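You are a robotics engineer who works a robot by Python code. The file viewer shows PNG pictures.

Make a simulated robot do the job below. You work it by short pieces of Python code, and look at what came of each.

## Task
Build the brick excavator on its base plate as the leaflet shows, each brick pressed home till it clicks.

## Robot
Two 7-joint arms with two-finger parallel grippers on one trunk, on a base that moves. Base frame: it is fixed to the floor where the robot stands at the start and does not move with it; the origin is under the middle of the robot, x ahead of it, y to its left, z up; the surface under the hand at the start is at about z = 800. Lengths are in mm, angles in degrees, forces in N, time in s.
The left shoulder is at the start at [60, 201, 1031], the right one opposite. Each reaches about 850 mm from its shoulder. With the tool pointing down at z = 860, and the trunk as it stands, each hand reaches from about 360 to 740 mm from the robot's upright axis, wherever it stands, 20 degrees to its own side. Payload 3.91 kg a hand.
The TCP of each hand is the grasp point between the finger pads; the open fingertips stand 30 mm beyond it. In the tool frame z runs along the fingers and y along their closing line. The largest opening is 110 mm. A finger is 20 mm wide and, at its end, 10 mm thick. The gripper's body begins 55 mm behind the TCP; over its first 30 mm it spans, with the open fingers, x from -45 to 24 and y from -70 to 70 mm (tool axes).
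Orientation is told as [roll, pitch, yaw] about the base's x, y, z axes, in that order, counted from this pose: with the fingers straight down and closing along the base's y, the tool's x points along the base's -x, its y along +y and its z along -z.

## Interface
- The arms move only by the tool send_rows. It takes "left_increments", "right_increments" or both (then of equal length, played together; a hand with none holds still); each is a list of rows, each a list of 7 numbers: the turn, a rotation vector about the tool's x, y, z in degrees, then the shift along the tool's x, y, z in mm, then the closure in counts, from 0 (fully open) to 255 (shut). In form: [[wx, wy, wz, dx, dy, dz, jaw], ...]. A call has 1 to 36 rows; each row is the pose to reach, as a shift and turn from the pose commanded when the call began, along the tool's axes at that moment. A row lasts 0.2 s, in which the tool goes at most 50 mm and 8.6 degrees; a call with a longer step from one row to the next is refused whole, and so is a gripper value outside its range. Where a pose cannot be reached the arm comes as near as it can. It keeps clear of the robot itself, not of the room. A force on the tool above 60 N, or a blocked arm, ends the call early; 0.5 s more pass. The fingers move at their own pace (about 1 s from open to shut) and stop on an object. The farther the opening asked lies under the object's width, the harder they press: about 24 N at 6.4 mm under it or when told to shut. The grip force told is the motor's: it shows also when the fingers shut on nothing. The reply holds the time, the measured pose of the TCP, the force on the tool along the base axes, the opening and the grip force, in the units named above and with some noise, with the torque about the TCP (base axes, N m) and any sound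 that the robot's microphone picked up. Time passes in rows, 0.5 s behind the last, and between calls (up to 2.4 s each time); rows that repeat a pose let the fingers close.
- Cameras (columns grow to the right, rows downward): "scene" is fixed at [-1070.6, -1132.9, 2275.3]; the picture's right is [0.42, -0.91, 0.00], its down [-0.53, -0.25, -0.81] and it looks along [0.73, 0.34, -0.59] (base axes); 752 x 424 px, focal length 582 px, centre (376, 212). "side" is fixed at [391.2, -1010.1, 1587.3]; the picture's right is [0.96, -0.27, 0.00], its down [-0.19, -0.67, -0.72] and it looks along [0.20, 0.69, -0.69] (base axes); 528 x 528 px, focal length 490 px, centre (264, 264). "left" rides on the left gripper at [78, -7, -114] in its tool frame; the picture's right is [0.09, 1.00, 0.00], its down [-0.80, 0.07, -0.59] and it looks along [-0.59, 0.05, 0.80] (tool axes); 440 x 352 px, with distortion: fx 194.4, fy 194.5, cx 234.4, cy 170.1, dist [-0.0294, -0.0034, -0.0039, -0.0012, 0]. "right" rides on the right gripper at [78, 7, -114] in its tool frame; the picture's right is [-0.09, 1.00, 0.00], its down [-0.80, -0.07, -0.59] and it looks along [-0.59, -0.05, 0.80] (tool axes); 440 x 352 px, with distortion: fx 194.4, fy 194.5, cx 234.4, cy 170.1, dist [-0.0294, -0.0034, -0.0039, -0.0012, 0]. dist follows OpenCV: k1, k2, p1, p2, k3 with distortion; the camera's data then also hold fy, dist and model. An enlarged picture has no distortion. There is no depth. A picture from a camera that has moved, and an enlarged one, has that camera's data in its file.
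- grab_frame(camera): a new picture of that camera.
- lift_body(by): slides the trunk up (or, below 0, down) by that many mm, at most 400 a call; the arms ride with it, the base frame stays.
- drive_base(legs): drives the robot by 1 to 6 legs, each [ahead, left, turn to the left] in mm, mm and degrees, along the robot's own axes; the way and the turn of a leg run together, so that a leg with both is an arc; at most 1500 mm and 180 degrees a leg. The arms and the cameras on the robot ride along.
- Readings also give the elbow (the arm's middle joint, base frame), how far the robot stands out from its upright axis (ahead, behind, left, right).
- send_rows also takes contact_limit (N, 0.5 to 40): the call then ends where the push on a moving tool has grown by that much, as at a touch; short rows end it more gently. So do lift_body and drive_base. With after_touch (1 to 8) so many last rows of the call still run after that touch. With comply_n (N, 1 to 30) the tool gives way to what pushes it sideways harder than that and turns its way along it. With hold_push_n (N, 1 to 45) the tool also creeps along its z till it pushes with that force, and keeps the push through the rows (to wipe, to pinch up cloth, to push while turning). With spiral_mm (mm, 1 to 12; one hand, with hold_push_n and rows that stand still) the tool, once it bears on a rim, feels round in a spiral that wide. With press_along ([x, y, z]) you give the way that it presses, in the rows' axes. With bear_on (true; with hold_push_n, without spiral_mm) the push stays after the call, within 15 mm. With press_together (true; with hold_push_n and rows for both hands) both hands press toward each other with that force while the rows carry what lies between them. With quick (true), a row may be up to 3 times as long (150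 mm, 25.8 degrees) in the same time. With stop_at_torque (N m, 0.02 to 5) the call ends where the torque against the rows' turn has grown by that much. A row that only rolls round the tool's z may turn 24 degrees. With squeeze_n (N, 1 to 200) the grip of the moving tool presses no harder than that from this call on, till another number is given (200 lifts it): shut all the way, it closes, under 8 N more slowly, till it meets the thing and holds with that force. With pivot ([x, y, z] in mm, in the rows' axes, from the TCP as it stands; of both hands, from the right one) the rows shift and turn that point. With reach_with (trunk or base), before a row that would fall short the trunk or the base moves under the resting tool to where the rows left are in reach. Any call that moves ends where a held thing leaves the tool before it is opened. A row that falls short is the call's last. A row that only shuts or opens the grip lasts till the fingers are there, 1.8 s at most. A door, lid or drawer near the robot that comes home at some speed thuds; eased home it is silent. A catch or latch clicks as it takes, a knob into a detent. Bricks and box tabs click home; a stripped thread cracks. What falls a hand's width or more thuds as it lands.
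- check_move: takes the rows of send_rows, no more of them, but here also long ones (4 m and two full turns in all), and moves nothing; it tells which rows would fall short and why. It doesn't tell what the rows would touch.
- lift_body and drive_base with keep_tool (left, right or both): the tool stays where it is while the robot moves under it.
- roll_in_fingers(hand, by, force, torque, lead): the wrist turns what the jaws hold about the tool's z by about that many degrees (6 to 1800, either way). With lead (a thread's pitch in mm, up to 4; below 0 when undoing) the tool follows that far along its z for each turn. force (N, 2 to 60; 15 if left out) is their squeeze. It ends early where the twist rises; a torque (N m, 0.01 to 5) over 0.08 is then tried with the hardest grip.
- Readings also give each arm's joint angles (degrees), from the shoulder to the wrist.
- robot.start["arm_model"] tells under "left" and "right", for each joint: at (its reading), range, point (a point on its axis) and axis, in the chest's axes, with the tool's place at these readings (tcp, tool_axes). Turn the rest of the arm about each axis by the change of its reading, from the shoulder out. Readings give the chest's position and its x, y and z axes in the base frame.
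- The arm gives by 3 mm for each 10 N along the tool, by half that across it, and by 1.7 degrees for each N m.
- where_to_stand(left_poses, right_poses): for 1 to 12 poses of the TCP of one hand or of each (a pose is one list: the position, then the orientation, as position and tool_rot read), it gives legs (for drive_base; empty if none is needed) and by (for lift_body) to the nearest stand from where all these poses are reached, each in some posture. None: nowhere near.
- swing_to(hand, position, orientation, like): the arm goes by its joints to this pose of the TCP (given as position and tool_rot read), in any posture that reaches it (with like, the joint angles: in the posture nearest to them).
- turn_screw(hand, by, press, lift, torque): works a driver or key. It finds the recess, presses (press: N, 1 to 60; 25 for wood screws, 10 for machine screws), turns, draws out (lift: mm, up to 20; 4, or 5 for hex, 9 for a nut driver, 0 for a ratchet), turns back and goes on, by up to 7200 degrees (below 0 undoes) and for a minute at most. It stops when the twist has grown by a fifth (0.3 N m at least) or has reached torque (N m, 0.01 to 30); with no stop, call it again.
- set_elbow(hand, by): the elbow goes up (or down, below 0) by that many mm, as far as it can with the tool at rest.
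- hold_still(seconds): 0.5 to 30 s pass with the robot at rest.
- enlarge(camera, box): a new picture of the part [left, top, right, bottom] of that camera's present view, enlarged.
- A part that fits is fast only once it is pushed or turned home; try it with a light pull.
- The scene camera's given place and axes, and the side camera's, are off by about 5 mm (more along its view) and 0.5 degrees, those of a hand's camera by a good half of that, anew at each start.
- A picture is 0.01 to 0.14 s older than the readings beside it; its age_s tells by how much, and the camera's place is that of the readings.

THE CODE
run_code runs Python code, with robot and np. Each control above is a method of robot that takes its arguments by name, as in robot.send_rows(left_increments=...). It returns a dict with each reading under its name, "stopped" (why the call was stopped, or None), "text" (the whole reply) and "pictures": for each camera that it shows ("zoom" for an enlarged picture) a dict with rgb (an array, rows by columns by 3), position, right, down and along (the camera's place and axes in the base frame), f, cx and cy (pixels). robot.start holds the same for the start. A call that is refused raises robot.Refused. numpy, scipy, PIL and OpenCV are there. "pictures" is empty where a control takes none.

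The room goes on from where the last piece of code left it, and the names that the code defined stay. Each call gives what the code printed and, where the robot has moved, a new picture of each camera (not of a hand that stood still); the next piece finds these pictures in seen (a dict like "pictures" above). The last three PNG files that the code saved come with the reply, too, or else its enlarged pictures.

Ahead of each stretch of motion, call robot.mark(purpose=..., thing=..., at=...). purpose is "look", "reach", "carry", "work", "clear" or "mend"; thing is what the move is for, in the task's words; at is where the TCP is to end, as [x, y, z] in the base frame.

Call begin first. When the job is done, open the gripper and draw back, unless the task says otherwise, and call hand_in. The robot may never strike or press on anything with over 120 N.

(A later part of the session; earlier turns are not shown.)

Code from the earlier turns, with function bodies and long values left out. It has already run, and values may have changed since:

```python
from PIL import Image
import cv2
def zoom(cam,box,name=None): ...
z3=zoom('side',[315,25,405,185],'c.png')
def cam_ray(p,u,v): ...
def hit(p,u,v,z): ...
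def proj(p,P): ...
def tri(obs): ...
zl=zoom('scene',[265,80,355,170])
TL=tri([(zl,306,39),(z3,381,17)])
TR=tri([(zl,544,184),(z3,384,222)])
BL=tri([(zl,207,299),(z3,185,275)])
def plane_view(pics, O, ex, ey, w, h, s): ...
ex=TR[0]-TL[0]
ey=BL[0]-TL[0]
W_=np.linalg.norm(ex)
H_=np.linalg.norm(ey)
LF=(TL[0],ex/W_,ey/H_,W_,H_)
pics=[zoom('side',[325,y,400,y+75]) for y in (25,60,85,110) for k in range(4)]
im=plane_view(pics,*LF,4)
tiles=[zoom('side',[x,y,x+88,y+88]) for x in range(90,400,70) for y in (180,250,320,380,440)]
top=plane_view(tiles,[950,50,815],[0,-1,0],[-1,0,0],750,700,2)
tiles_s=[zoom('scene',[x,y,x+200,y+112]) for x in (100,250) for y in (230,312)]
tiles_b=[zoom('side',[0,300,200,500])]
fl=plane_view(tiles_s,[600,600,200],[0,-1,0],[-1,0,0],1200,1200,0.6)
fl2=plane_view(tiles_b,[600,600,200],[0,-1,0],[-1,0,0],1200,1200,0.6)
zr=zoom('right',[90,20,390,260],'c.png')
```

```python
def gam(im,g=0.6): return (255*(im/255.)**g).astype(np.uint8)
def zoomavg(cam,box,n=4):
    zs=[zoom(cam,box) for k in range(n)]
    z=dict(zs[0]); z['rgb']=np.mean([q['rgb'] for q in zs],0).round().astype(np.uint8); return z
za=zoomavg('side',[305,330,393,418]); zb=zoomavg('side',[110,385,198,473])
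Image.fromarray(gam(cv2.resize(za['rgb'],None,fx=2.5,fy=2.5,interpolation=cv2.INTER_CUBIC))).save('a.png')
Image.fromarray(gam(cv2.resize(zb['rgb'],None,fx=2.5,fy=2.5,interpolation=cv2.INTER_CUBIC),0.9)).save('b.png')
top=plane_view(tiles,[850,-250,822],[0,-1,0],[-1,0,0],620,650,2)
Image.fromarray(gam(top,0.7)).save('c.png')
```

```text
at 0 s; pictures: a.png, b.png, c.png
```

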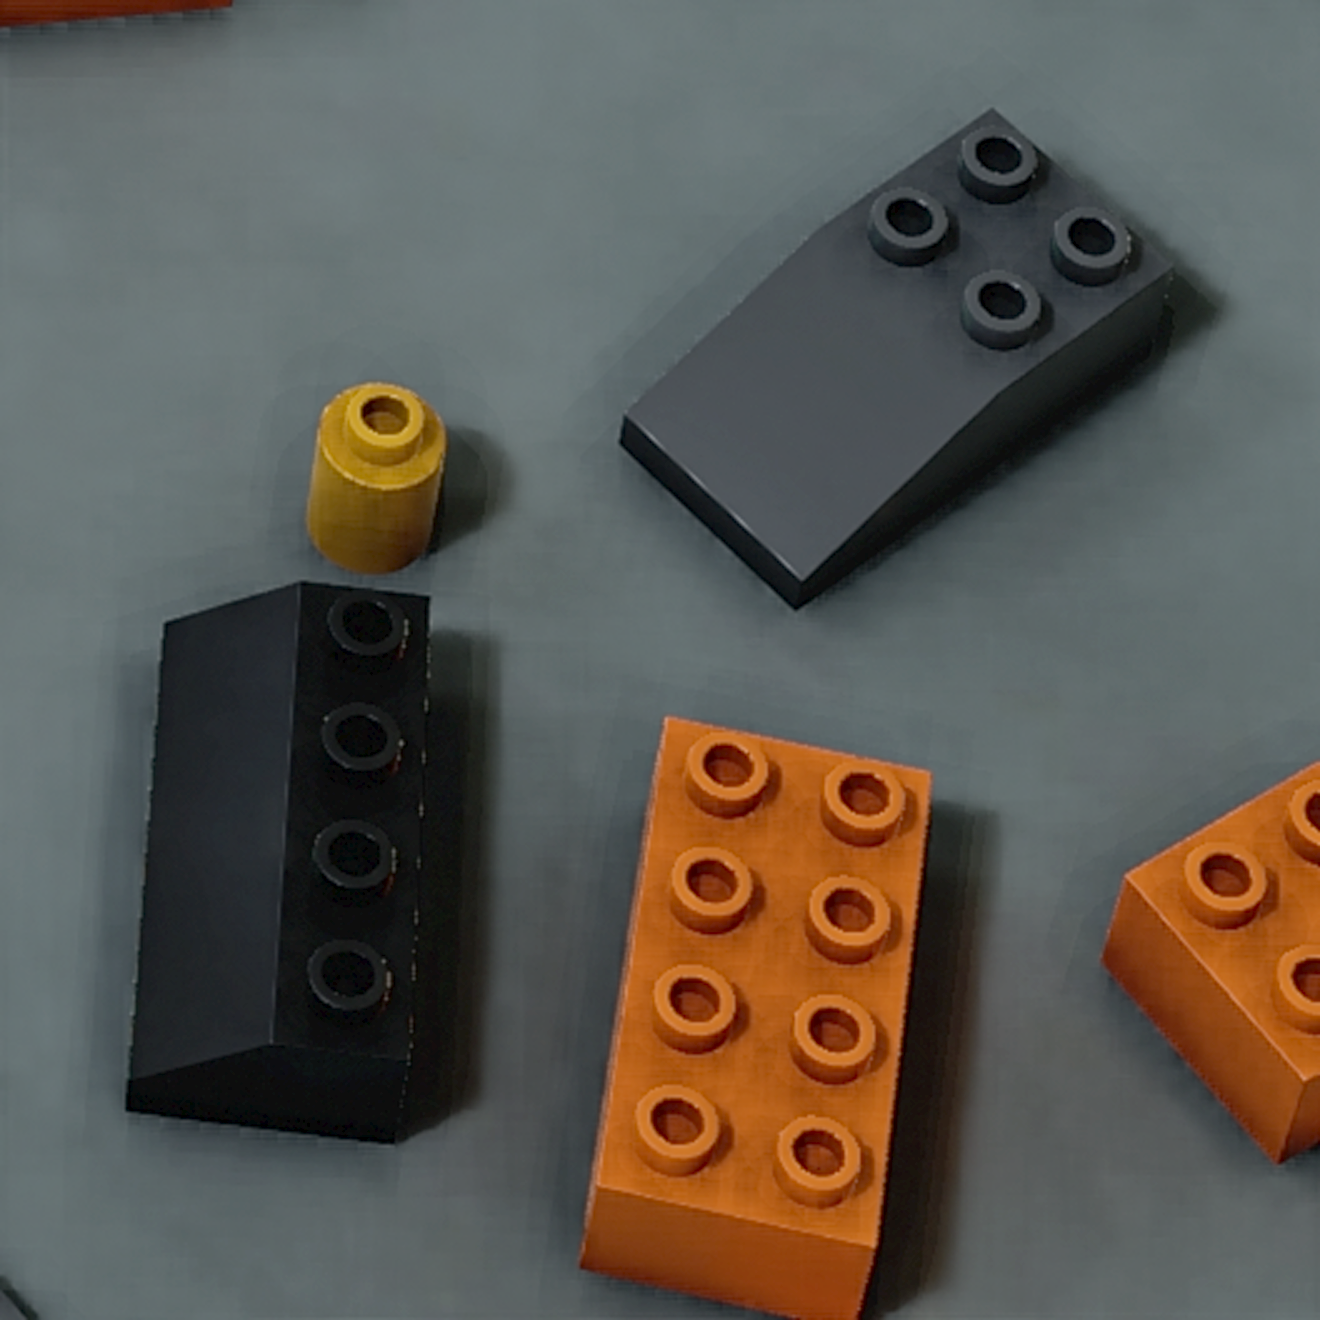

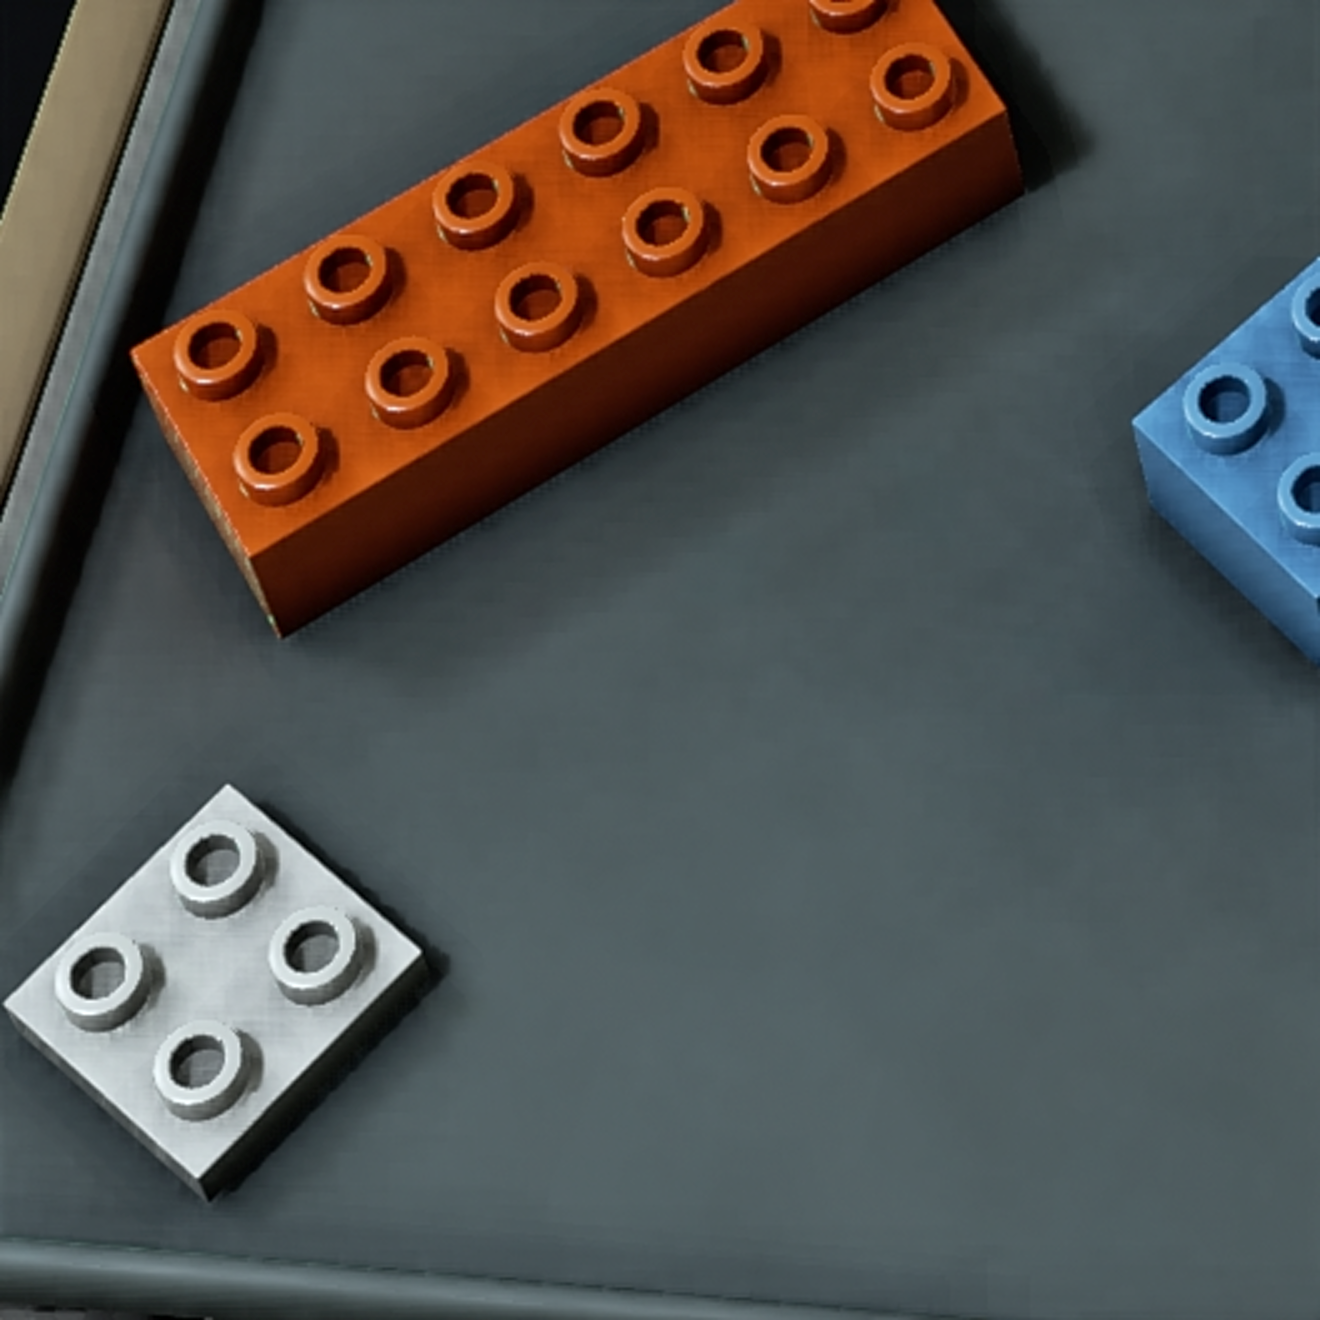

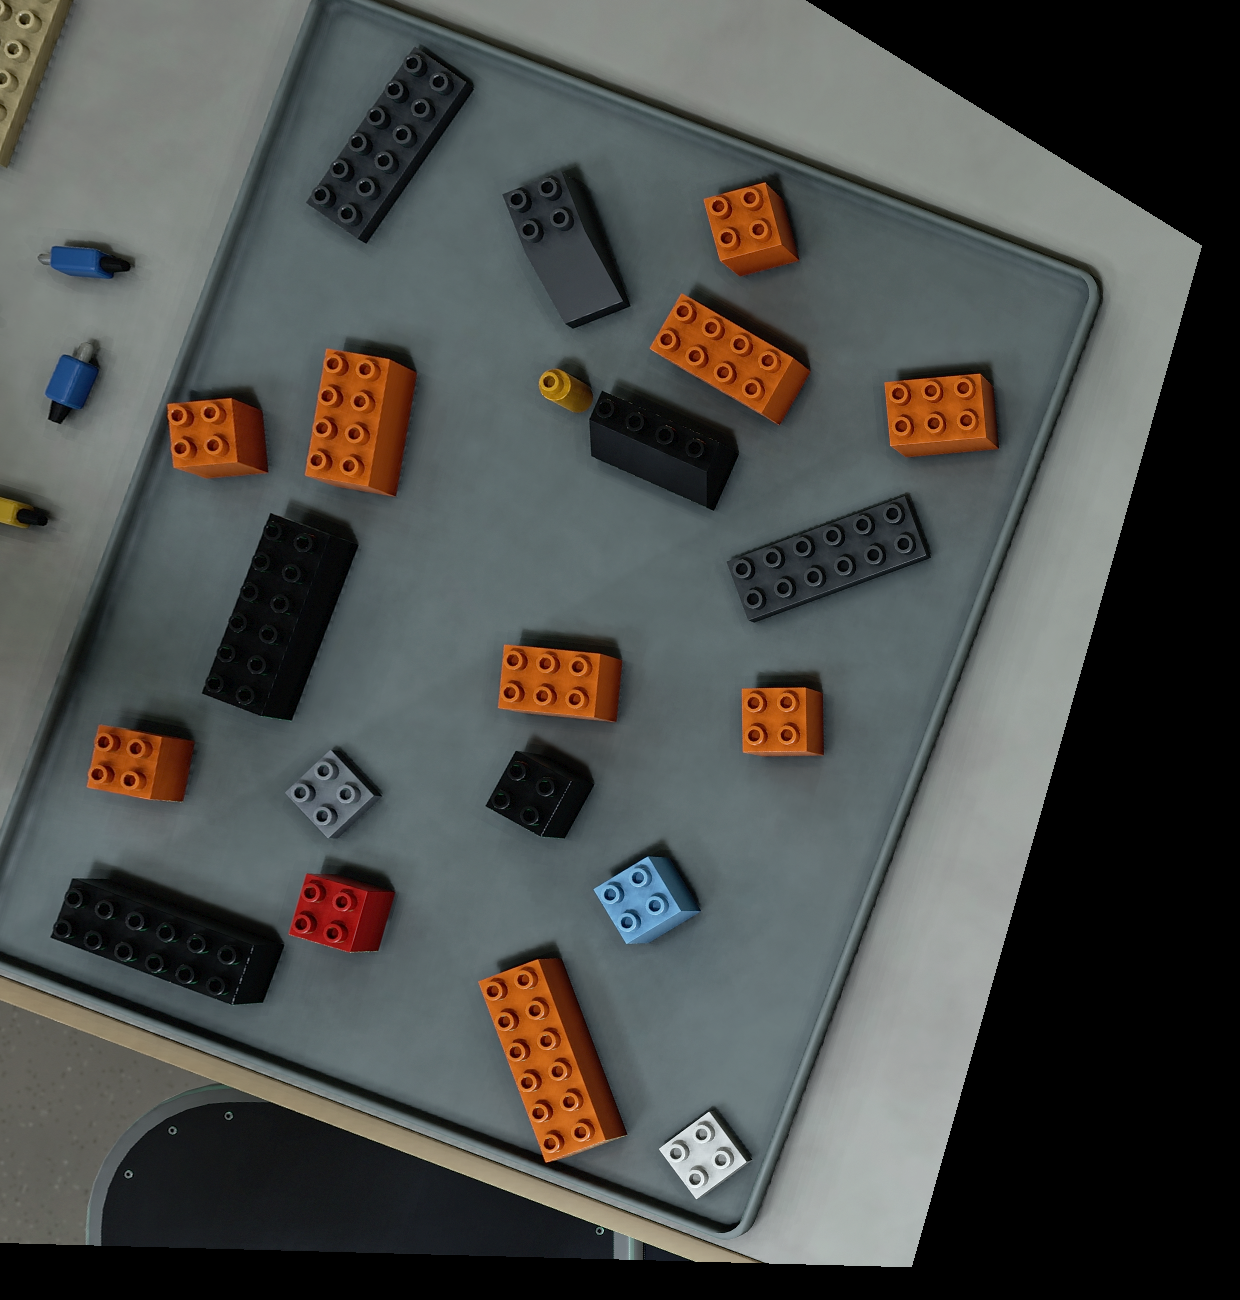

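```python
src=r'''
import numpy as np, cv2
from scipy.spatial.transform import Rotation as Rot
from scipy.optimize import least_squares
from scipy.ndimage import map_coordinates, gaussian_filter
DIM=dict(p=16.0,gap=0.2,H=19.2,r=4.7,ri=2.9,sh=4.0,lip=3.4)
def Rz(a): return Rot.from_euler('z',a,degrees=True).as_matrix()
def shape(kind,D=None):
    """origin: middle of the underside; x along the length. returns verts, faces, cylinders"""
    D=D or DIM; t,nx,ny=kind; p=D['p']
    h=D['H']/3 if t=='plate' else D['H']
    a=(nx*p-D['gap'])/2;b=(ny*p-D['gap'])/2
    studs=[((i-(nx-1)/2)*p,(j-(ny-1)/2)*p) for i in range(nx) for j in range(ny)]
    cyl=[]
    if t=='round': V=None;F=None;cyl.append((0,0,0,h,a,0))
    else:
        if t=='slope':   # falls toward -x over the first half
            prof=[(-a,0),(a,0),(a,h),(0,h),(-a,D['lip'])]; studs=[s for s in studs if s[0]>0]
        else: prof=[(-a,0),(a,0),(a,h),(-a,h)]
        n=len(prof)
        V=np.array([(x,-b,z) for x,z in prof]+[(x,b,z) for x,z in prof],float)
        F=[list(range(n)),list(range(n,2*n))]+[[k,(k+1)%n,(k+1)%n+n,k+n] for k in range(n)]
    for x,y in studs: cyl.append((x,y,h,h+D['sh'],D['r'],D['ri']))
    return V,F,cyl
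def planes(V,F):
    c=V.mean(0);out=[]
    for f in F:
        n=np.cross(V[f[1]]-V[f[0]],V[f[2]]-V[f[1]]);n/=np.linalg.norm(n)
        if n@(V[f[0]]-c)<0:n=-n
        out.append(np.r_[n,n@V[f[0]]])
    return np.array(out)
def samples(kind,D=None,ref=None):
    V,F,cyl=shape(kind,D);V0=shape(kind,DIM0)[0];P=[];T=[];K=[]
    if V is not None:
        E=sorted(set(tuple(sorted((f[k],f[(k+1)%len(f)]))) for f in F for k in range(len(f))))
        for i,j in E:
            L=np.linalg.norm(V0[j]-V0[i]);n=max(int(L/1.5),1)
            for s in (np.arange(n)+0.5)/n:
                P.append(V[i]+s*(V[j]-V[i]));T.append((V[j]-V[i])/L);K.append(0 if max(V[i][2],V[j][2])>0.1 else 3)
    for x,y,z0,z1,r,ri in cyl:
        for rr,zz,k in ((r,z1,1),(ri,z1,2),(r,z0,4)):
            if rr==0: continue
            for an in np.arange(16)*np.pi/8:
                P.append((x+rr*np.cos(an),y+rr*np.sin(an),zz));T.append((-np.sin(an),np.cos(an),0));K.append(k)
    return np.array(P),np.array(T),np.array(K)
DIM0=dict(DIM)
def occl_convex(PL,P,o,eps=0.05):
    d=o-P;L=np.linalg.norm(d,axis=1,keepdims=True);d=d/L
    den=d@PL[:,:3].T;num=(PL[:,3]-eps)-P@PL[:,:3].T
    with np.errstate(all='ignore'): t=num/den
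    t0=np.max(np.where(den<0,t,-1e9),1);t1=np.min(np.where(den>0,t,1e9),1)
    return (t1>np.maximum(t0,0))&(t0<L[:,0])
def occl_cyl(c,P,o,eps=0.05):
    x,y,z0,z1,r,ri=c;d=o-P;d=d/np.linalg.norm(d,axis=1,keepdims=True);q=P[:,:2]-[x,y]
    A=(d[:,:2]**2).sum(1)+1e-12;B=(q*d[:,:2]).sum(1);C=(q*q).sum(1)-(r-eps)**2;ds=B*B-A*C
    s=np.sqrt(np.maximum(ds,0));ta=(-B-s)/A;tb=(-B+s)/A
    za=(z0-P[:,2])/d[:,2];zb=(z1-eps-P[:,2])/d[:,2]
    return (ds>0)&(np.minimum(tb,np.maximum(za,zb))>np.maximum(np.maximum(ta,np.minimum(za,zb)),0))
def occluded(obj,Pw,o):
    kind,R,t=obj;P=(Pw-t)@R;oo=(o-t)@R
    if isinstance(kind,np.ndarray): return occl_convex(kind,P,oo)
    V,F,cyl=shape(kind);m=np.zeros(len(P),bool)
    if V is not None:m|=occl_convex(planes(V,F),P,oo)
    for c in cyl:m|=occl_cyl(c,P,oo)
    return m
def boxpl(lo,hi):
    return np.array([[1,0,0,hi[0]],[-1,0,0,-lo[0]],[0,1,0,hi[1]],[0,-1,0,-lo[1]],[0,0,1,hi[2]],[0,0,-1,-lo[2]]],float)
def proj(p,P):
    P=np.asarray(P,float)-np.array(p['position'])
    w=P@np.array(p['along'])
    return np.stack([p['cx']+p['f']*(P@np.array(p['right']))/w,p['cy']+p.get('fy',p['f'])*(P@np.array(p['down']))/w],-1)
def prep(p,sig=0.8):
    if '_g' not in p:
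        p['_g']=gaussian_filter(255*((p['rgb'].astype(np.float32)+3)/258.)**0.6,(sig,sig,0))
    return p['_g']
def match(p,Pw,Tw,rng,thr=1.5):
    g=prep(p);uv=proj(p,Pw);tv=proj(p,Pw+0.1*Tw)-uv;tv/=np.linalg.norm(tv,axis=1,keepdims=True)+1e-12
    nv=np.stack([-tv[:,1],tv[:,0]],1);s=np.arange(-rng-1,rng+1.01,0.5)
    prof=0
    for off in (-1,0,1):
        Q=uv[:,None]+s[None,:,None]*nv[:,None]+off*tv[:,None]
        prof=prof+np.stack([map_coordinates(g[...,c],[Q[...,1]-0.5,Q[...,0]-0.5],order=1,mode='nearest') for c in range(3)],-1)/3
    gr=np.linalg.norm(prof[:,2:]-prof[:,:-2],axis=-1);ss=s[1:-1]
    pk=np.zeros_like(gr);pk[:,1:-1]=gr[:,1:-1]*((gr[:,1:-1]>=gr[:,2:])&(gr[:,1:-1]>=gr[:,:-2]))
    k=np.argmax(np.sqrt(pk)*np.exp(-0.5*(ss/(0.8*rng))**2),1).clip(1,len(ss)-2);i=np.arange(len(k))
    a,b,c=gr[i,k-1],gr[i,k],gr[i,k+1];dl=np.clip(0.5*(a-c)/(a-2*b+c-1e-9),-1,1)*0.5
    H,W=g.shape[:2]
    ok=(pk[i,k]>thr)&(uv[:,0]>rng+2)&(uv[:,0]<W-rng-2)&(uv[:,1]>rng+2)&(uv[:,1]<H-rng-2)
    return uv+(ss[k]+dl)[:,None]*nv,nv,ok,np.clip(b/8,0.2,1)
def fit(model,x0,pics,occ=(),rngs=(8,6,4,3,2,2),prior=None,kinds=(0,1,2,3),camf=None):
    """model(x)->list of (kind,R,t[,D])"""
    x=np.array(x0,float);cache={}
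    def pts(x):
        Ps=[];Ts=[];Ks=[]
        for o in model(x):
            if len(o)>3: P,T,K=samples(o[0],o[3])
            else:
                if o[0] not in cache: cache[o[0]]=samples(o[0])
                P,T,K=cache[o[0]]
            Ps.append(P@o[1].T+o[2]);Ts.append(T@o[1].T);Ks.append(K)
        return np.vstack(Ps),np.vstack(Ts),np.concatenate(Ks)
    for rng in rngs:
        P,T,K=pts(x);M=[]
        for p in pics:
            vis=np.isin(K,kinds)
            for o in list(model(x))+list(occ)+list(p.get('occ',[])):
                idx=np.where(vis)[0]; vis[idx]&=~occluded(o[:3],P[idx],np.array(p['position']))
            idx=np.where(vis)[0]
            if len(idx)==0: continue
            q,nv,ok,w=match(p,P[idx],T[idx],rng);M.append((p,idx[ok],q[ok],nv[ok],w[ok]))
        def res(x):
            P=pts(x)[0];r=[((proj(p,P[i])-q)*nv).sum(1)*w for p,i,q,nv,w in M]
            if prior is not None: r.append((x-np.array(x0))/np.array(prior))
            return np.concatenate(r)
        s=least_squares(res,x,loss='cauchy',f_scale=max(rng/4,0.5),max_nfev=15);x=s.x
    r=res(x);return x,dict(n=len(r),med=float(np.median(np.abs(r))),M=M,J=s.jac)
def draw(p,objs,occ=(),sc=2,g=0.6,kinds=(0,1,2,3),col=(0,255,0),im=None):
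    if im is None: im=cv2.resize((255*(p['rgb']/255.)**g).astype(np.uint8),None,fx=sc,fy=sc,interpolation=cv2.INTER_CUBIC)
    for o in objs:
        P,T,K=samples(o[0]);P=P@o[1].T+o[2];vis=np.isin(K,kinds)
        for q in list(objs)+list(occ)+list(p.get('occ',[])): vis&=~occluded(q[:3],P,np.array(p['position']))
        for u,v in proj(p,P[vis]): cv2.circle(im,(int((u*sc-0.5)*16),int((v*sc-0.5)*16)),16,col,-1,cv2.LINE_AA,4)
    return im
'''
open('vis.py','w').write(src); exec(src)
side0=robot.start['pictures']['side']
def tp(u,v,z):  # top-view pixel (plane 822) -> point at height z
    P=np.array([850-v/2,-250-u/2,822.]);o=side0['position'];return o+(P-o)*(z-o[2])/(822-o[2])
B26=('brick',6,2);P26=('plate',6,2);B24=('brick',4,2);B23=('brick',3,2);B22=('brick',2,2);P22=('plate',2,2)
S45=('slope',2,4);S25=('slope',4,2);RND=('round',1,1);BASE=('plate',12,6)
# name: kind, stud A pixel, stud B pixel, their local xy
init={'k26a':(B26,(62,929),(229,956),(-40,-8),(40,8)),'k26b':(B26,(245,695),(272,532),(-40,-8),(40,8)),
'p26a':(P26,(347,213),(414,63),(-40,-8),(40,8)),'p26b':(P26,(754,599),(893,513),(-40,-8),(40,8)),
'o24a':(B24,(349,465),(335,363),(-24,-8),(24,8)),'o24b':(B24,(667,339),(768,360),(-24,-8),(24,8)),
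'o23a':(B23,(511,692),(578,665),(-16,-8),(16,8)),'o23b':(B23,(902,426),(963,387),(-16,-8),(16,8)),
'o22a':(B22,(182,447),(210,412),(-8,-8),(8,8)),'o22b':(B22,(98,773),(135,748),(-8,-8),(8,8)),
'o22c':(B22,(728,238),(751,197),(-8,-8),(8,8)),'o22d':(B22,(754,734),(787,702),(-8,-8),(8,8)),
'blue':(B22,(628,922),(640,877),(-8,-8),(8,8)),'k22':(B22,(501,799),(545,786),(-8,-8),(8,8)),
'red':(B22,(302,922),(343,901),(-8,-8),(8,8)),'white':(P22,(696,1177),(703,1132),(-8,-8),(8,8)),
'grey':(P22,(324,816),(324,770),(-8,-8),(8,8)),'o26':(B26,(551,1142),(526,978),(-40,8),(40,-8)),
's45':(S45,(695,447),(605,408),(8,-24),(8,24)),'s25':(S25,(529,229),(548,187),(8,8),(24,-8)),
'yel':(RND,(551,381),(551,381),(0,0),(0,0))}
ZT=800.
def hgt(k): return DIM['H']/3 if k[0]=='plate' else DIM['H']
pose={}
for n,(k,a,b,la,lb) in init.items():
    z=ZT+hgt(k)+4;A=tp(*a,z);B=tp(*b,z);la=np.array(la,float);lb=np.array(lb,float)
    yaw=np.degrees(np.arctan2(*(B-A)[1::-1])-np.arctan2(*(lb-la)[::-1]))
    c=(A+B)/2-Rz(yaw)@np.r_[(la+lb)/2,0];pose[n]=np.array([c[0],c[1],ZT,(yaw+180)%360-180])
    print(n,pose[n].round(1),round(np.linalg.norm(B-A)/max(np.linalg.norm(lb-la),1),3))
def box_around(cam,P,wpx):
    p=robot.start['pictures'][cam];u,v=proj(p,P);H,W=p['rgb'].shape[:2];h=wpx*H/W
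    l=int(np.clip(u-wpx/2,0,W-wpx));t=int(np.clip(v-h/2,0,H-h));return [l,t,l+int(wpx),t+int(round(h))]
spic={n:zoomavg('side',box_around('side',pose[n][:3]+[0,0,10],88),3) for n in init}
ims=[]
for n in ['o26','o24b','white','blue']:
    k=init[n][0]
    def model(x):
        D=dict(DIM);D.update(H=x[4],r=x[5],ri=x[6],sh=x[7],gap=x[8]);return [(k,Rz(x[3]),x[:3],D)]
    x,inf=fit(model,np.r_[pose[n],19.2,4.7,2.9,4,0.2],[spic[n]],rngs=(4,3,2,2),kinds=(0,1,2,3,4))
    print(n,x.round(2),inf['n'],inf['med'])
    ims.append(draw(spic[n],[(k,Rz(x[3]),x[:3])],sc=1.5))
Image.fromarray(np.vstack([np.hstack(ims[:2]),np.hstack(ims[2:])])).save('a.png')
```

```text
k26a [ 378.8 -323.8  800.  -110.5] 1.035
k26b [ 543.  -380.2  800.   -20.7] 1.011
p26a [ 786.9 -431.6  800.   -35.4] 1.022
p26b [ 574.7 -656.5  800.   -69.6] 1.017
o24a [ 642.6 -421.9  800.   -10.6] 1.016
o24b [ 674.8 -609.4  800.  -120.2] 1.018
o23a [ 510.6 -523.   800.   -94.6] 1.008
o23b [ 646.3 -716.7  800.   -84. ] 1.01
o22a [ 634.9 -349.   800.   -83.7] 0.989
o22b [ 469.6 -309.4  800.  -101. ] 0.985
o22c [ 740.7 -620.4  800.   -74.3] 1.037
o22d [ 490.8 -635.8  800.   -90.9] 1.014
blue [ 400.2 -567.7  800.   -59.9] 1.028
k22 [ 453.7 -512.3  800.  -118.5] 1.012
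red [ 394.2 -412.2  800.  -107.9] 1.016
white [ 271.  -593.5  800.   -53.8] 1.022
grey [ 454.4 -402.9  800.   -45. ] 1.032
o26 [ 320.1 -520.   800.    20. ] 1.015
s45 [ 628.5 -572.5  800.   -23.4] 1.02
s25 [ 730.5 -525.7  800.    20.7] 1.017
yel [ 659.1 -526.3  800.     0. ] 0.0
numpy/_core/fromnumeric.py:3860: RuntimeWarning: Mean of empty slice.
  return _methods._mean(a, axis=axis, dtype=dtype,
numpy/_core/_methods.py:144: RuntimeWarning: invalid value encountered in scalar divide
  ret = ret.dtype.type(ret / rcount)
o26 [1276.03 -192.39  766.42   24.6    18.78    4.52    2.83    3.79   94.32] 0 nan
Traceback (most recent call last):
  File "code7", line 161, in <module>
    x,inf=fit(model,np.r_[pose[n],19.2,4.7,2.9,4,0.2],[spic[n]],rngs=(4,3,2,2),kinds=(0,1,2,3,4))
          ~~~^^^^^^^^^^^^^^^^^^^^^^^^^^^^^^^^^^^^^^^^^^^^^^^^^^^^^^^^^^^^^^^^^^^^^^^^^^^^^^^^^^^^
ValueError: need at least one array to concatenate
at 0 s; pictures: 140_zoom.png, 141_zoom.png, 142_zoom.png
```

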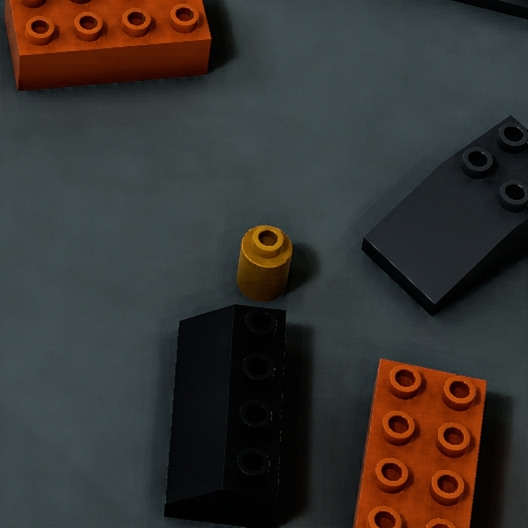

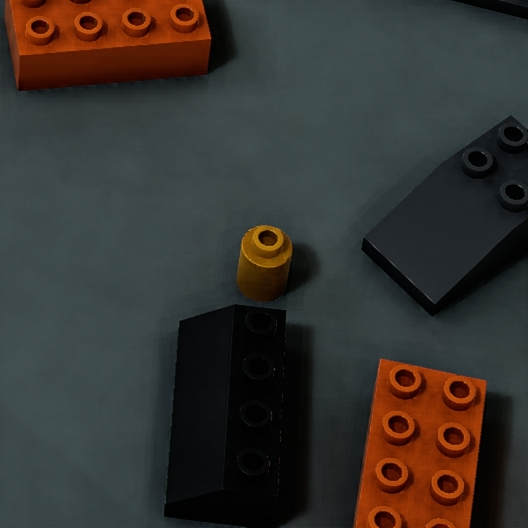

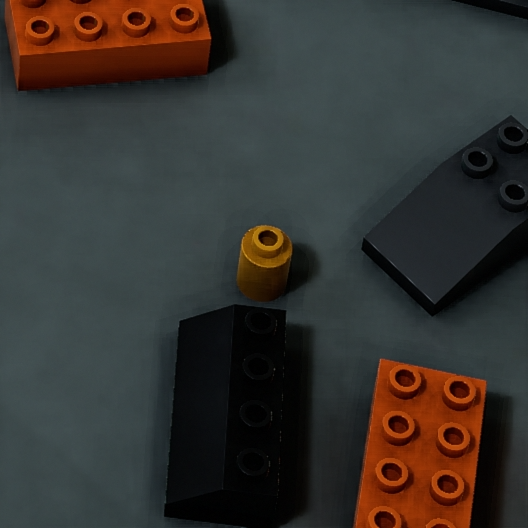

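```python
o=side0['position']
for n in pose:
    P=pose[n][:3]+[0,0,hgt(init[n][0])+4];P2=o+(P-o)*(P[2]+12-o[2])/(P[2]-o[2]);pose[n][:3]+=P2-P
ims=[]
for n in ['o26','o24b','white','blue']:
    k=init[n][0]
    def model(x):
        D=dict(DIM);D.update(H=x[4],r=x[5],ri=x[6],sh=x[7],gap=x[8]);return [(k,Rz(x[3]),x[:3],D)]
    x,inf=fit(model,np.r_[pose[n],19.2,4.7,2.9,4,0.2],[spic[n]],rngs=(4,3,2,2),kinds=(0,1,2,3,4),prior=[10,10,10,5,1,.5,.5,1,.3])
    print(n,x.round(2),inf['n'],inf['med'])
    ims.append(draw(spic[n],[(k,Rz(x[3]),x[:3])],sc=1.5))
Image.fromarray(np.vstack([np.hstack(ims[:2]),np.hstack(ims[2:])])).save('a.png')
zs=zoomavg('scene',[330,240,455,310]);Image.fromarray(draw(zs,[(init[n][0],Rz(pose[n][3]),pose[n][:3]) for n in pose],sc=2)).save('b.png')
```

```text
o26 [ 3.2107e+02 -5.2785e+02  8.1267e+02  1.9160e+01  1.9310e+01  4.5700e+00
  2.9100e+00  3.7600e+00  4.0000e-01] 442 0.7674936270810004
o24b [ 6.7035e+02 -6.1567e+02  8.1200e+02 -1.2018e+02  1.9200e+01  4.7000e+00
  2.9000e+00  4.0000e+00  2.0000e-01] 9 0.0
white [ 2.7221e+02 -5.9915e+02  8.1250e+02 -5.3390e+01  1.9200e+01  4.7000e+00
  2.9000e+00  4.0000e+00  2.0000e-01] 17 0.05972046512403608
blue [ 4.0009e+02 -5.7464e+02  8.1200e+02 -5.9930e+01  1.9200e+01  4.7000e+00
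  2.9000e+00  4.0000e+00  2.0000e-01] 9 0.0
at 0 s; pictures: a.png, b.png
```

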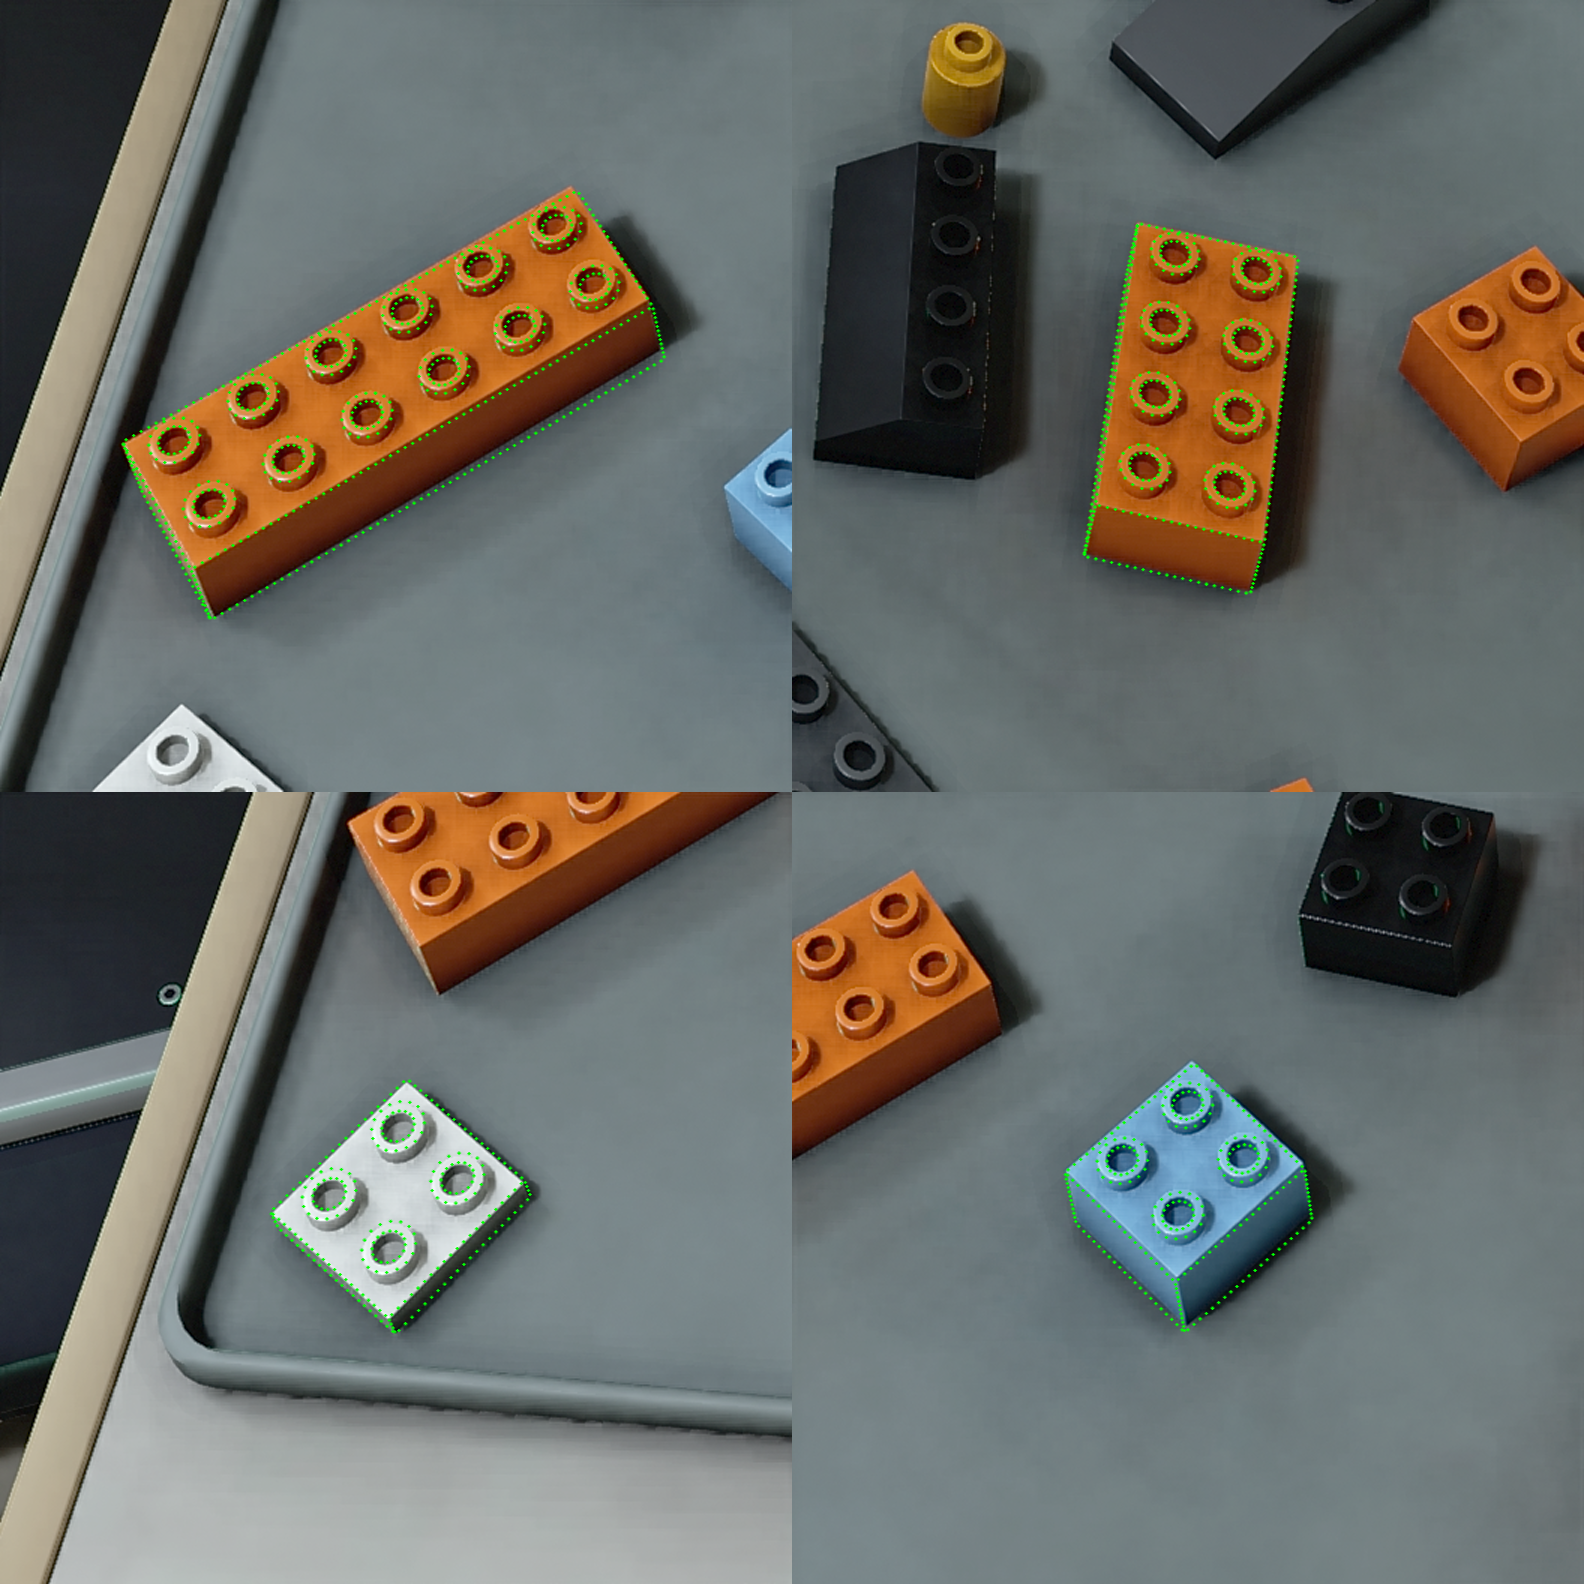

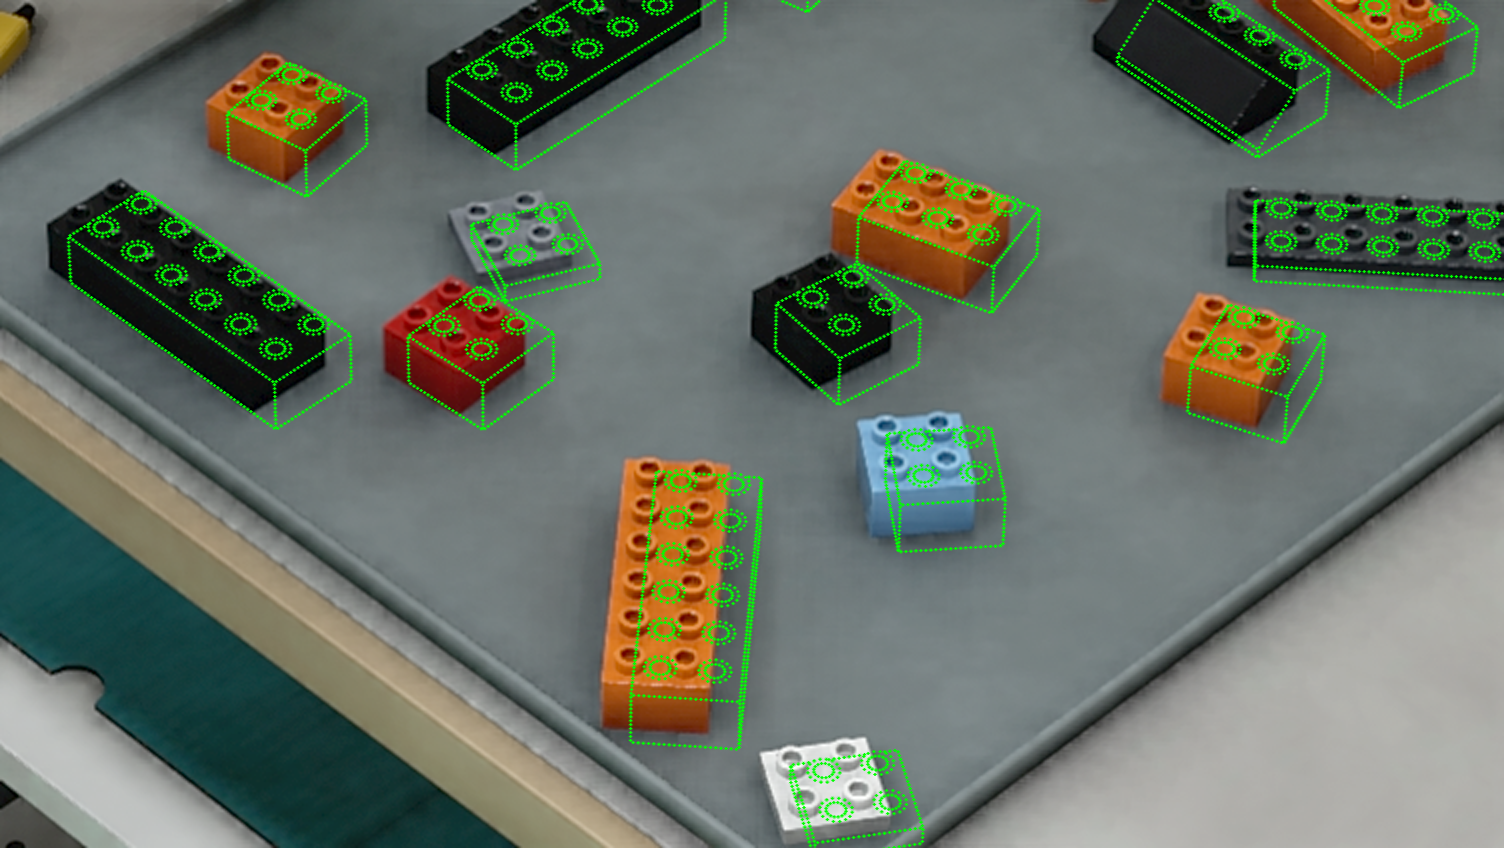

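```python
src=src.replace("kind,R,t=obj;P=","kind,R,t=obj[:3];P=").replace("V,F,cyl=shape(kind);m=","V,F,cyl=shape(kind,obj[3] if len(obj)>3 else None);m=").replace("occluded(o[:3],","occluded(o,")
open('vis.py','w').write(src); exec(src)
for n in ['o26','o24b','white','blue','o23a','o24a','o22d']:
    k=init[n][0]
    def model(x):
        D=dict(DIM);D.update(H=x[4],r=x[5],ri=x[6],sh=x[7],gap=x[8]);return [(k,Rz(x[3]),x[:3],D)]
    x,inf=fit(model,np.r_[pose[n],19.2,4.7,2.9,4,0.2],[spic[n]],rngs=(4,4,3,3,2,2,2),kinds=(0,1,2,3,4),prior=[10,10,10,5,1,.5,.5,1,.3])
    print(n,np.round(x,2).tolist(),inf['n'],round(inf['med'],2))
np.set_printoptions(suppress=True,precision=2,linewidth=160)
def tp2(u,v,z):
    P=np.array([950-v/2,50-u/2,815.]);o=side0['position'];return o+(P-o)*(z-o[2])/(815-o[2])
A=tp2(232,199,820);B=tp2(622,181,820);C=tp2(564,331,820);Dd=tp2(292,48,820)
print(np.linalg.norm(C-A)/11,np.linalg.norm(Dd-A)/5)
yaw=np.degrees(np.arctan2(*(C-A)[1::-1]));c=(A+B+C+Dd)/4
pb=np.array([c[0],c[1],820-10.4,yaw]);print(pb)
spb=zoomavg('side',box_around('side',c,88))
x,inf=fit(lambda x:[(BASE,Rz(x[3]),x[:3])],pb,[spb],rngs=(4,3,2,2,2),prior=[20,20,20,5]);print(x,inf['n'],inf['med']);pb=x
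Image.fromarray(draw(spb,[(BASE,Rz(x[3]),x[:3])],sc=2.5)).save('a.png')
```

```text
o26 [320.7, -526.58, 812.14, 20.46, 18.73, 4.64, 2.9, 4.05, 0.38] 767 0.11
o24b [669.12, -617.19, 815.95, -120.14, 18.54, 4.63, 2.9, 4.09, 0.43] 558 0.14
white [271.99, -599.02, 809.55, -53.36, 24.7, 4.62, 2.91, 4.07, 0.37] 306 0.12
blue [400.16, -574.15, 813.14, -58.88, 18.56, 4.64, 2.91, 4.04, 0.46] 330 0.13
o23a [508.15, -531.62, 814.55, -95.55, 18.6, 4.64, 2.89, 4.07, 0.43] 439 0.14
o24a [638.22, -431.64, 813.69, -9.63, 18.71, 4.63, 2.86, 4.11, 0.33] 542 0.14
o22d [489.03, -641.98, 813.49, -89.13, 18.63, 4.66, 2.92, 4.03, 0.44] 331 0.14
16.13479641144738 16.143189762748865
[ 852.12 -169.23  809.6  -111.68]
[ 850.28 -173.16  812.89 -111.69] 2848 0.34058895290400676
at 0 s; pictures: a.png
```

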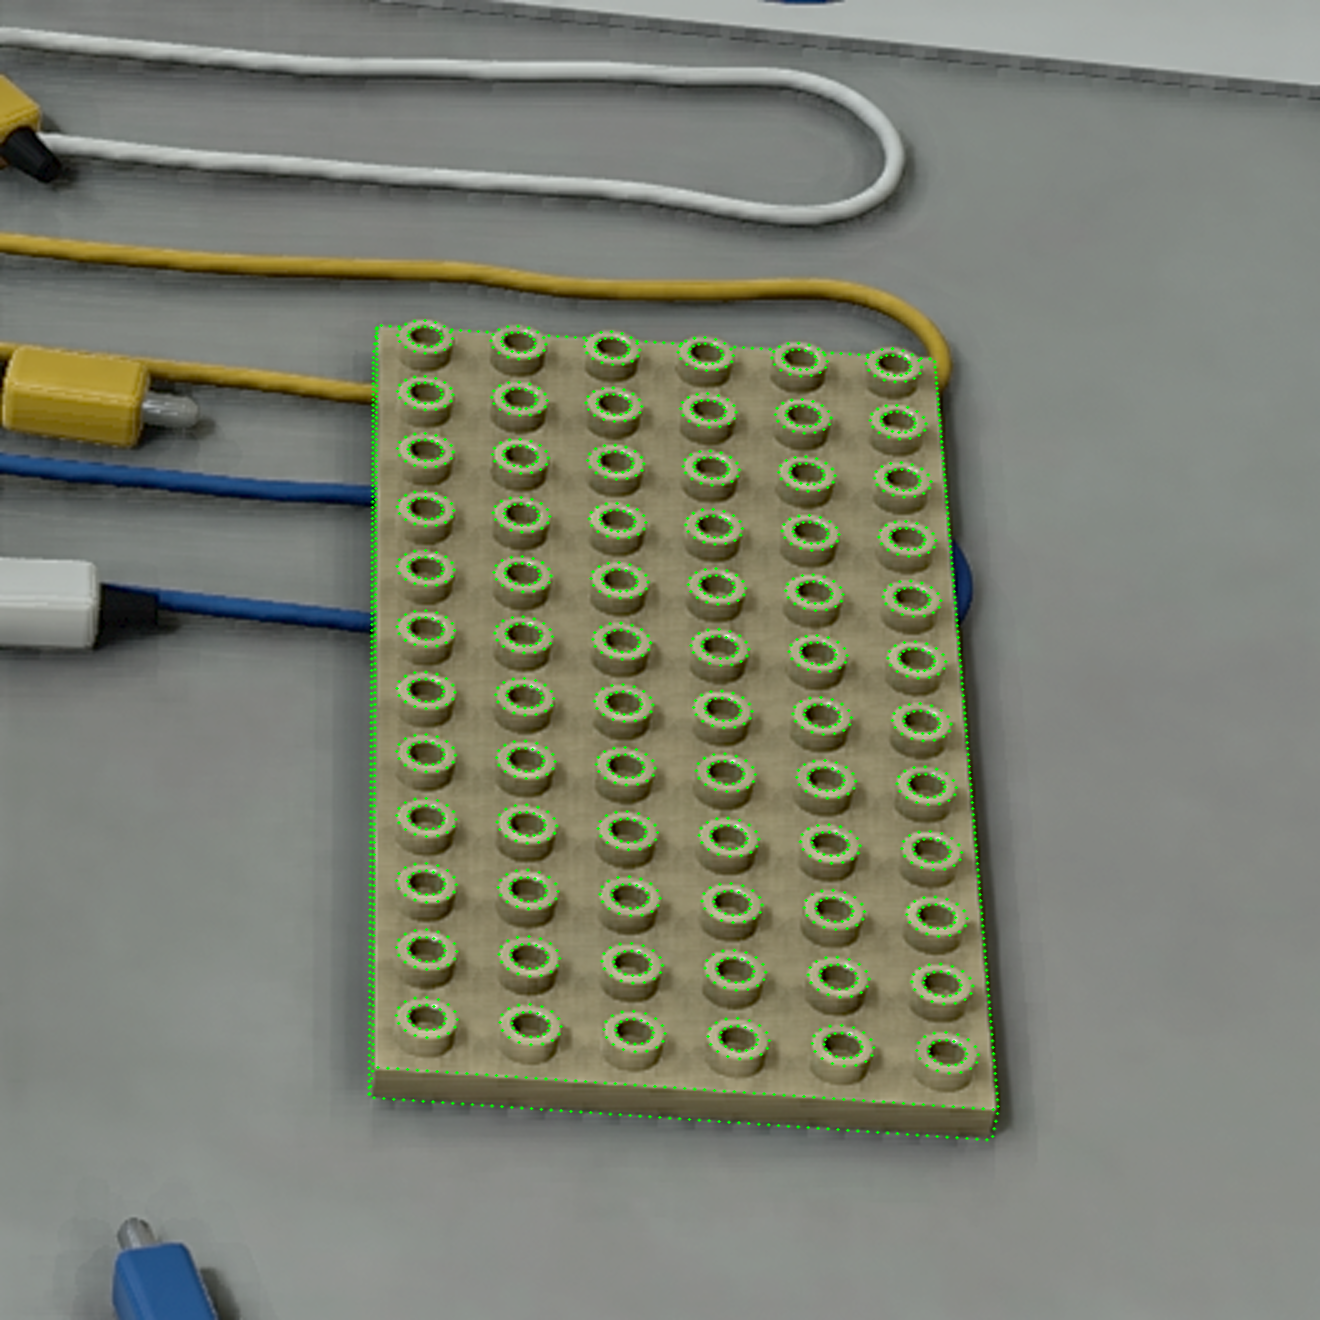

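```python
src=src.replace("h=D['H']/3 if t=='plate'","h=D['hp'] if t=='plate'").replace("lip=3.4)","lip=3.4,hp=9.0)").replace("gap=0.2,H=19.2,r=4.7,ri=2.9,sh=4.0","gap=0.4,H=19.2,r=4.65,ri=2.9,sh=4.1")
open('vis.py','w').write(src); exec(src)
def hgt(k): return DIM['hp'] if k[0]=='plate' else DIM['H']
for n in ['white','grey','p26a','p26b']:
    k=init[n][0]
    def model(x):
        D=dict(DIM);D.update(hp=x[4],sh=x[5]);return [(k,Rz(x[3]),x[:3],D)]
    x,inf=fit(model,np.r_[pose[n]-[0,0,2.6,0],9,4.1],[spic[n]],rngs=(4,4,3,3,2,2,2),kinds=(0,1,2,3,4),prior=[10,10,10,5,5,2])
    print(n,np.round(x,2).tolist(),inf['n'],round(inf['med'],2))
def model(x):
    D=dict(DIM);D.update(hp=x[6],sh=x[7]);return [(BASE,Rz(x[3])@Rot.from_rotvec([x[4],x[5],0],degrees=True).as_matrix(),x[:3],D)]
x,inf=fit(model,np.r_[pb-[0,0,2.6,0],0,0,9,4.1],[spb],rngs=(4,3,3,2,2,2),kinds=(0,1,2,3,4),prior=[20,20,20,5,5,5,5,2]);print(x,inf['n'],inf['med'])
za=zoomavg('side',[325,225,380,265]);zb=zoomavg('scene',[350,180,400,208]);zc=zoomavg('scene',[380,290,430,318])
Image.fromarray(gam(cv2.resize(za['rgb'],None,fx=2,fy=2,interpolation=cv2.INTER_CUBIC),0.8)).save('a.png')
Image.fromarray(gam(np.vstack([zb['rgb'],zc['rgb']]),0.8)).save('b.png')
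```

```text
white [272.0, -599.04, 809.57, -53.35, 8.28, 4.06] 309 0.14
grey [453.54, -412.47, 810.23, -46.75, 8.96, 4.12] 310 0.13
p26a [779.88, -441.59, 811.53, -34.86, 8.56, 4.29] 719 0.17
p26b [571.93, -661.57, 809.0, -69.85, 9.48, 4.22] 762 0.18
[ 851.64 -170.78  808.44 -111.72    0.18    0.25    8.67    4.04] 3481 0.21345586648914117
at 0 s; pictures: a.png, b.png
```

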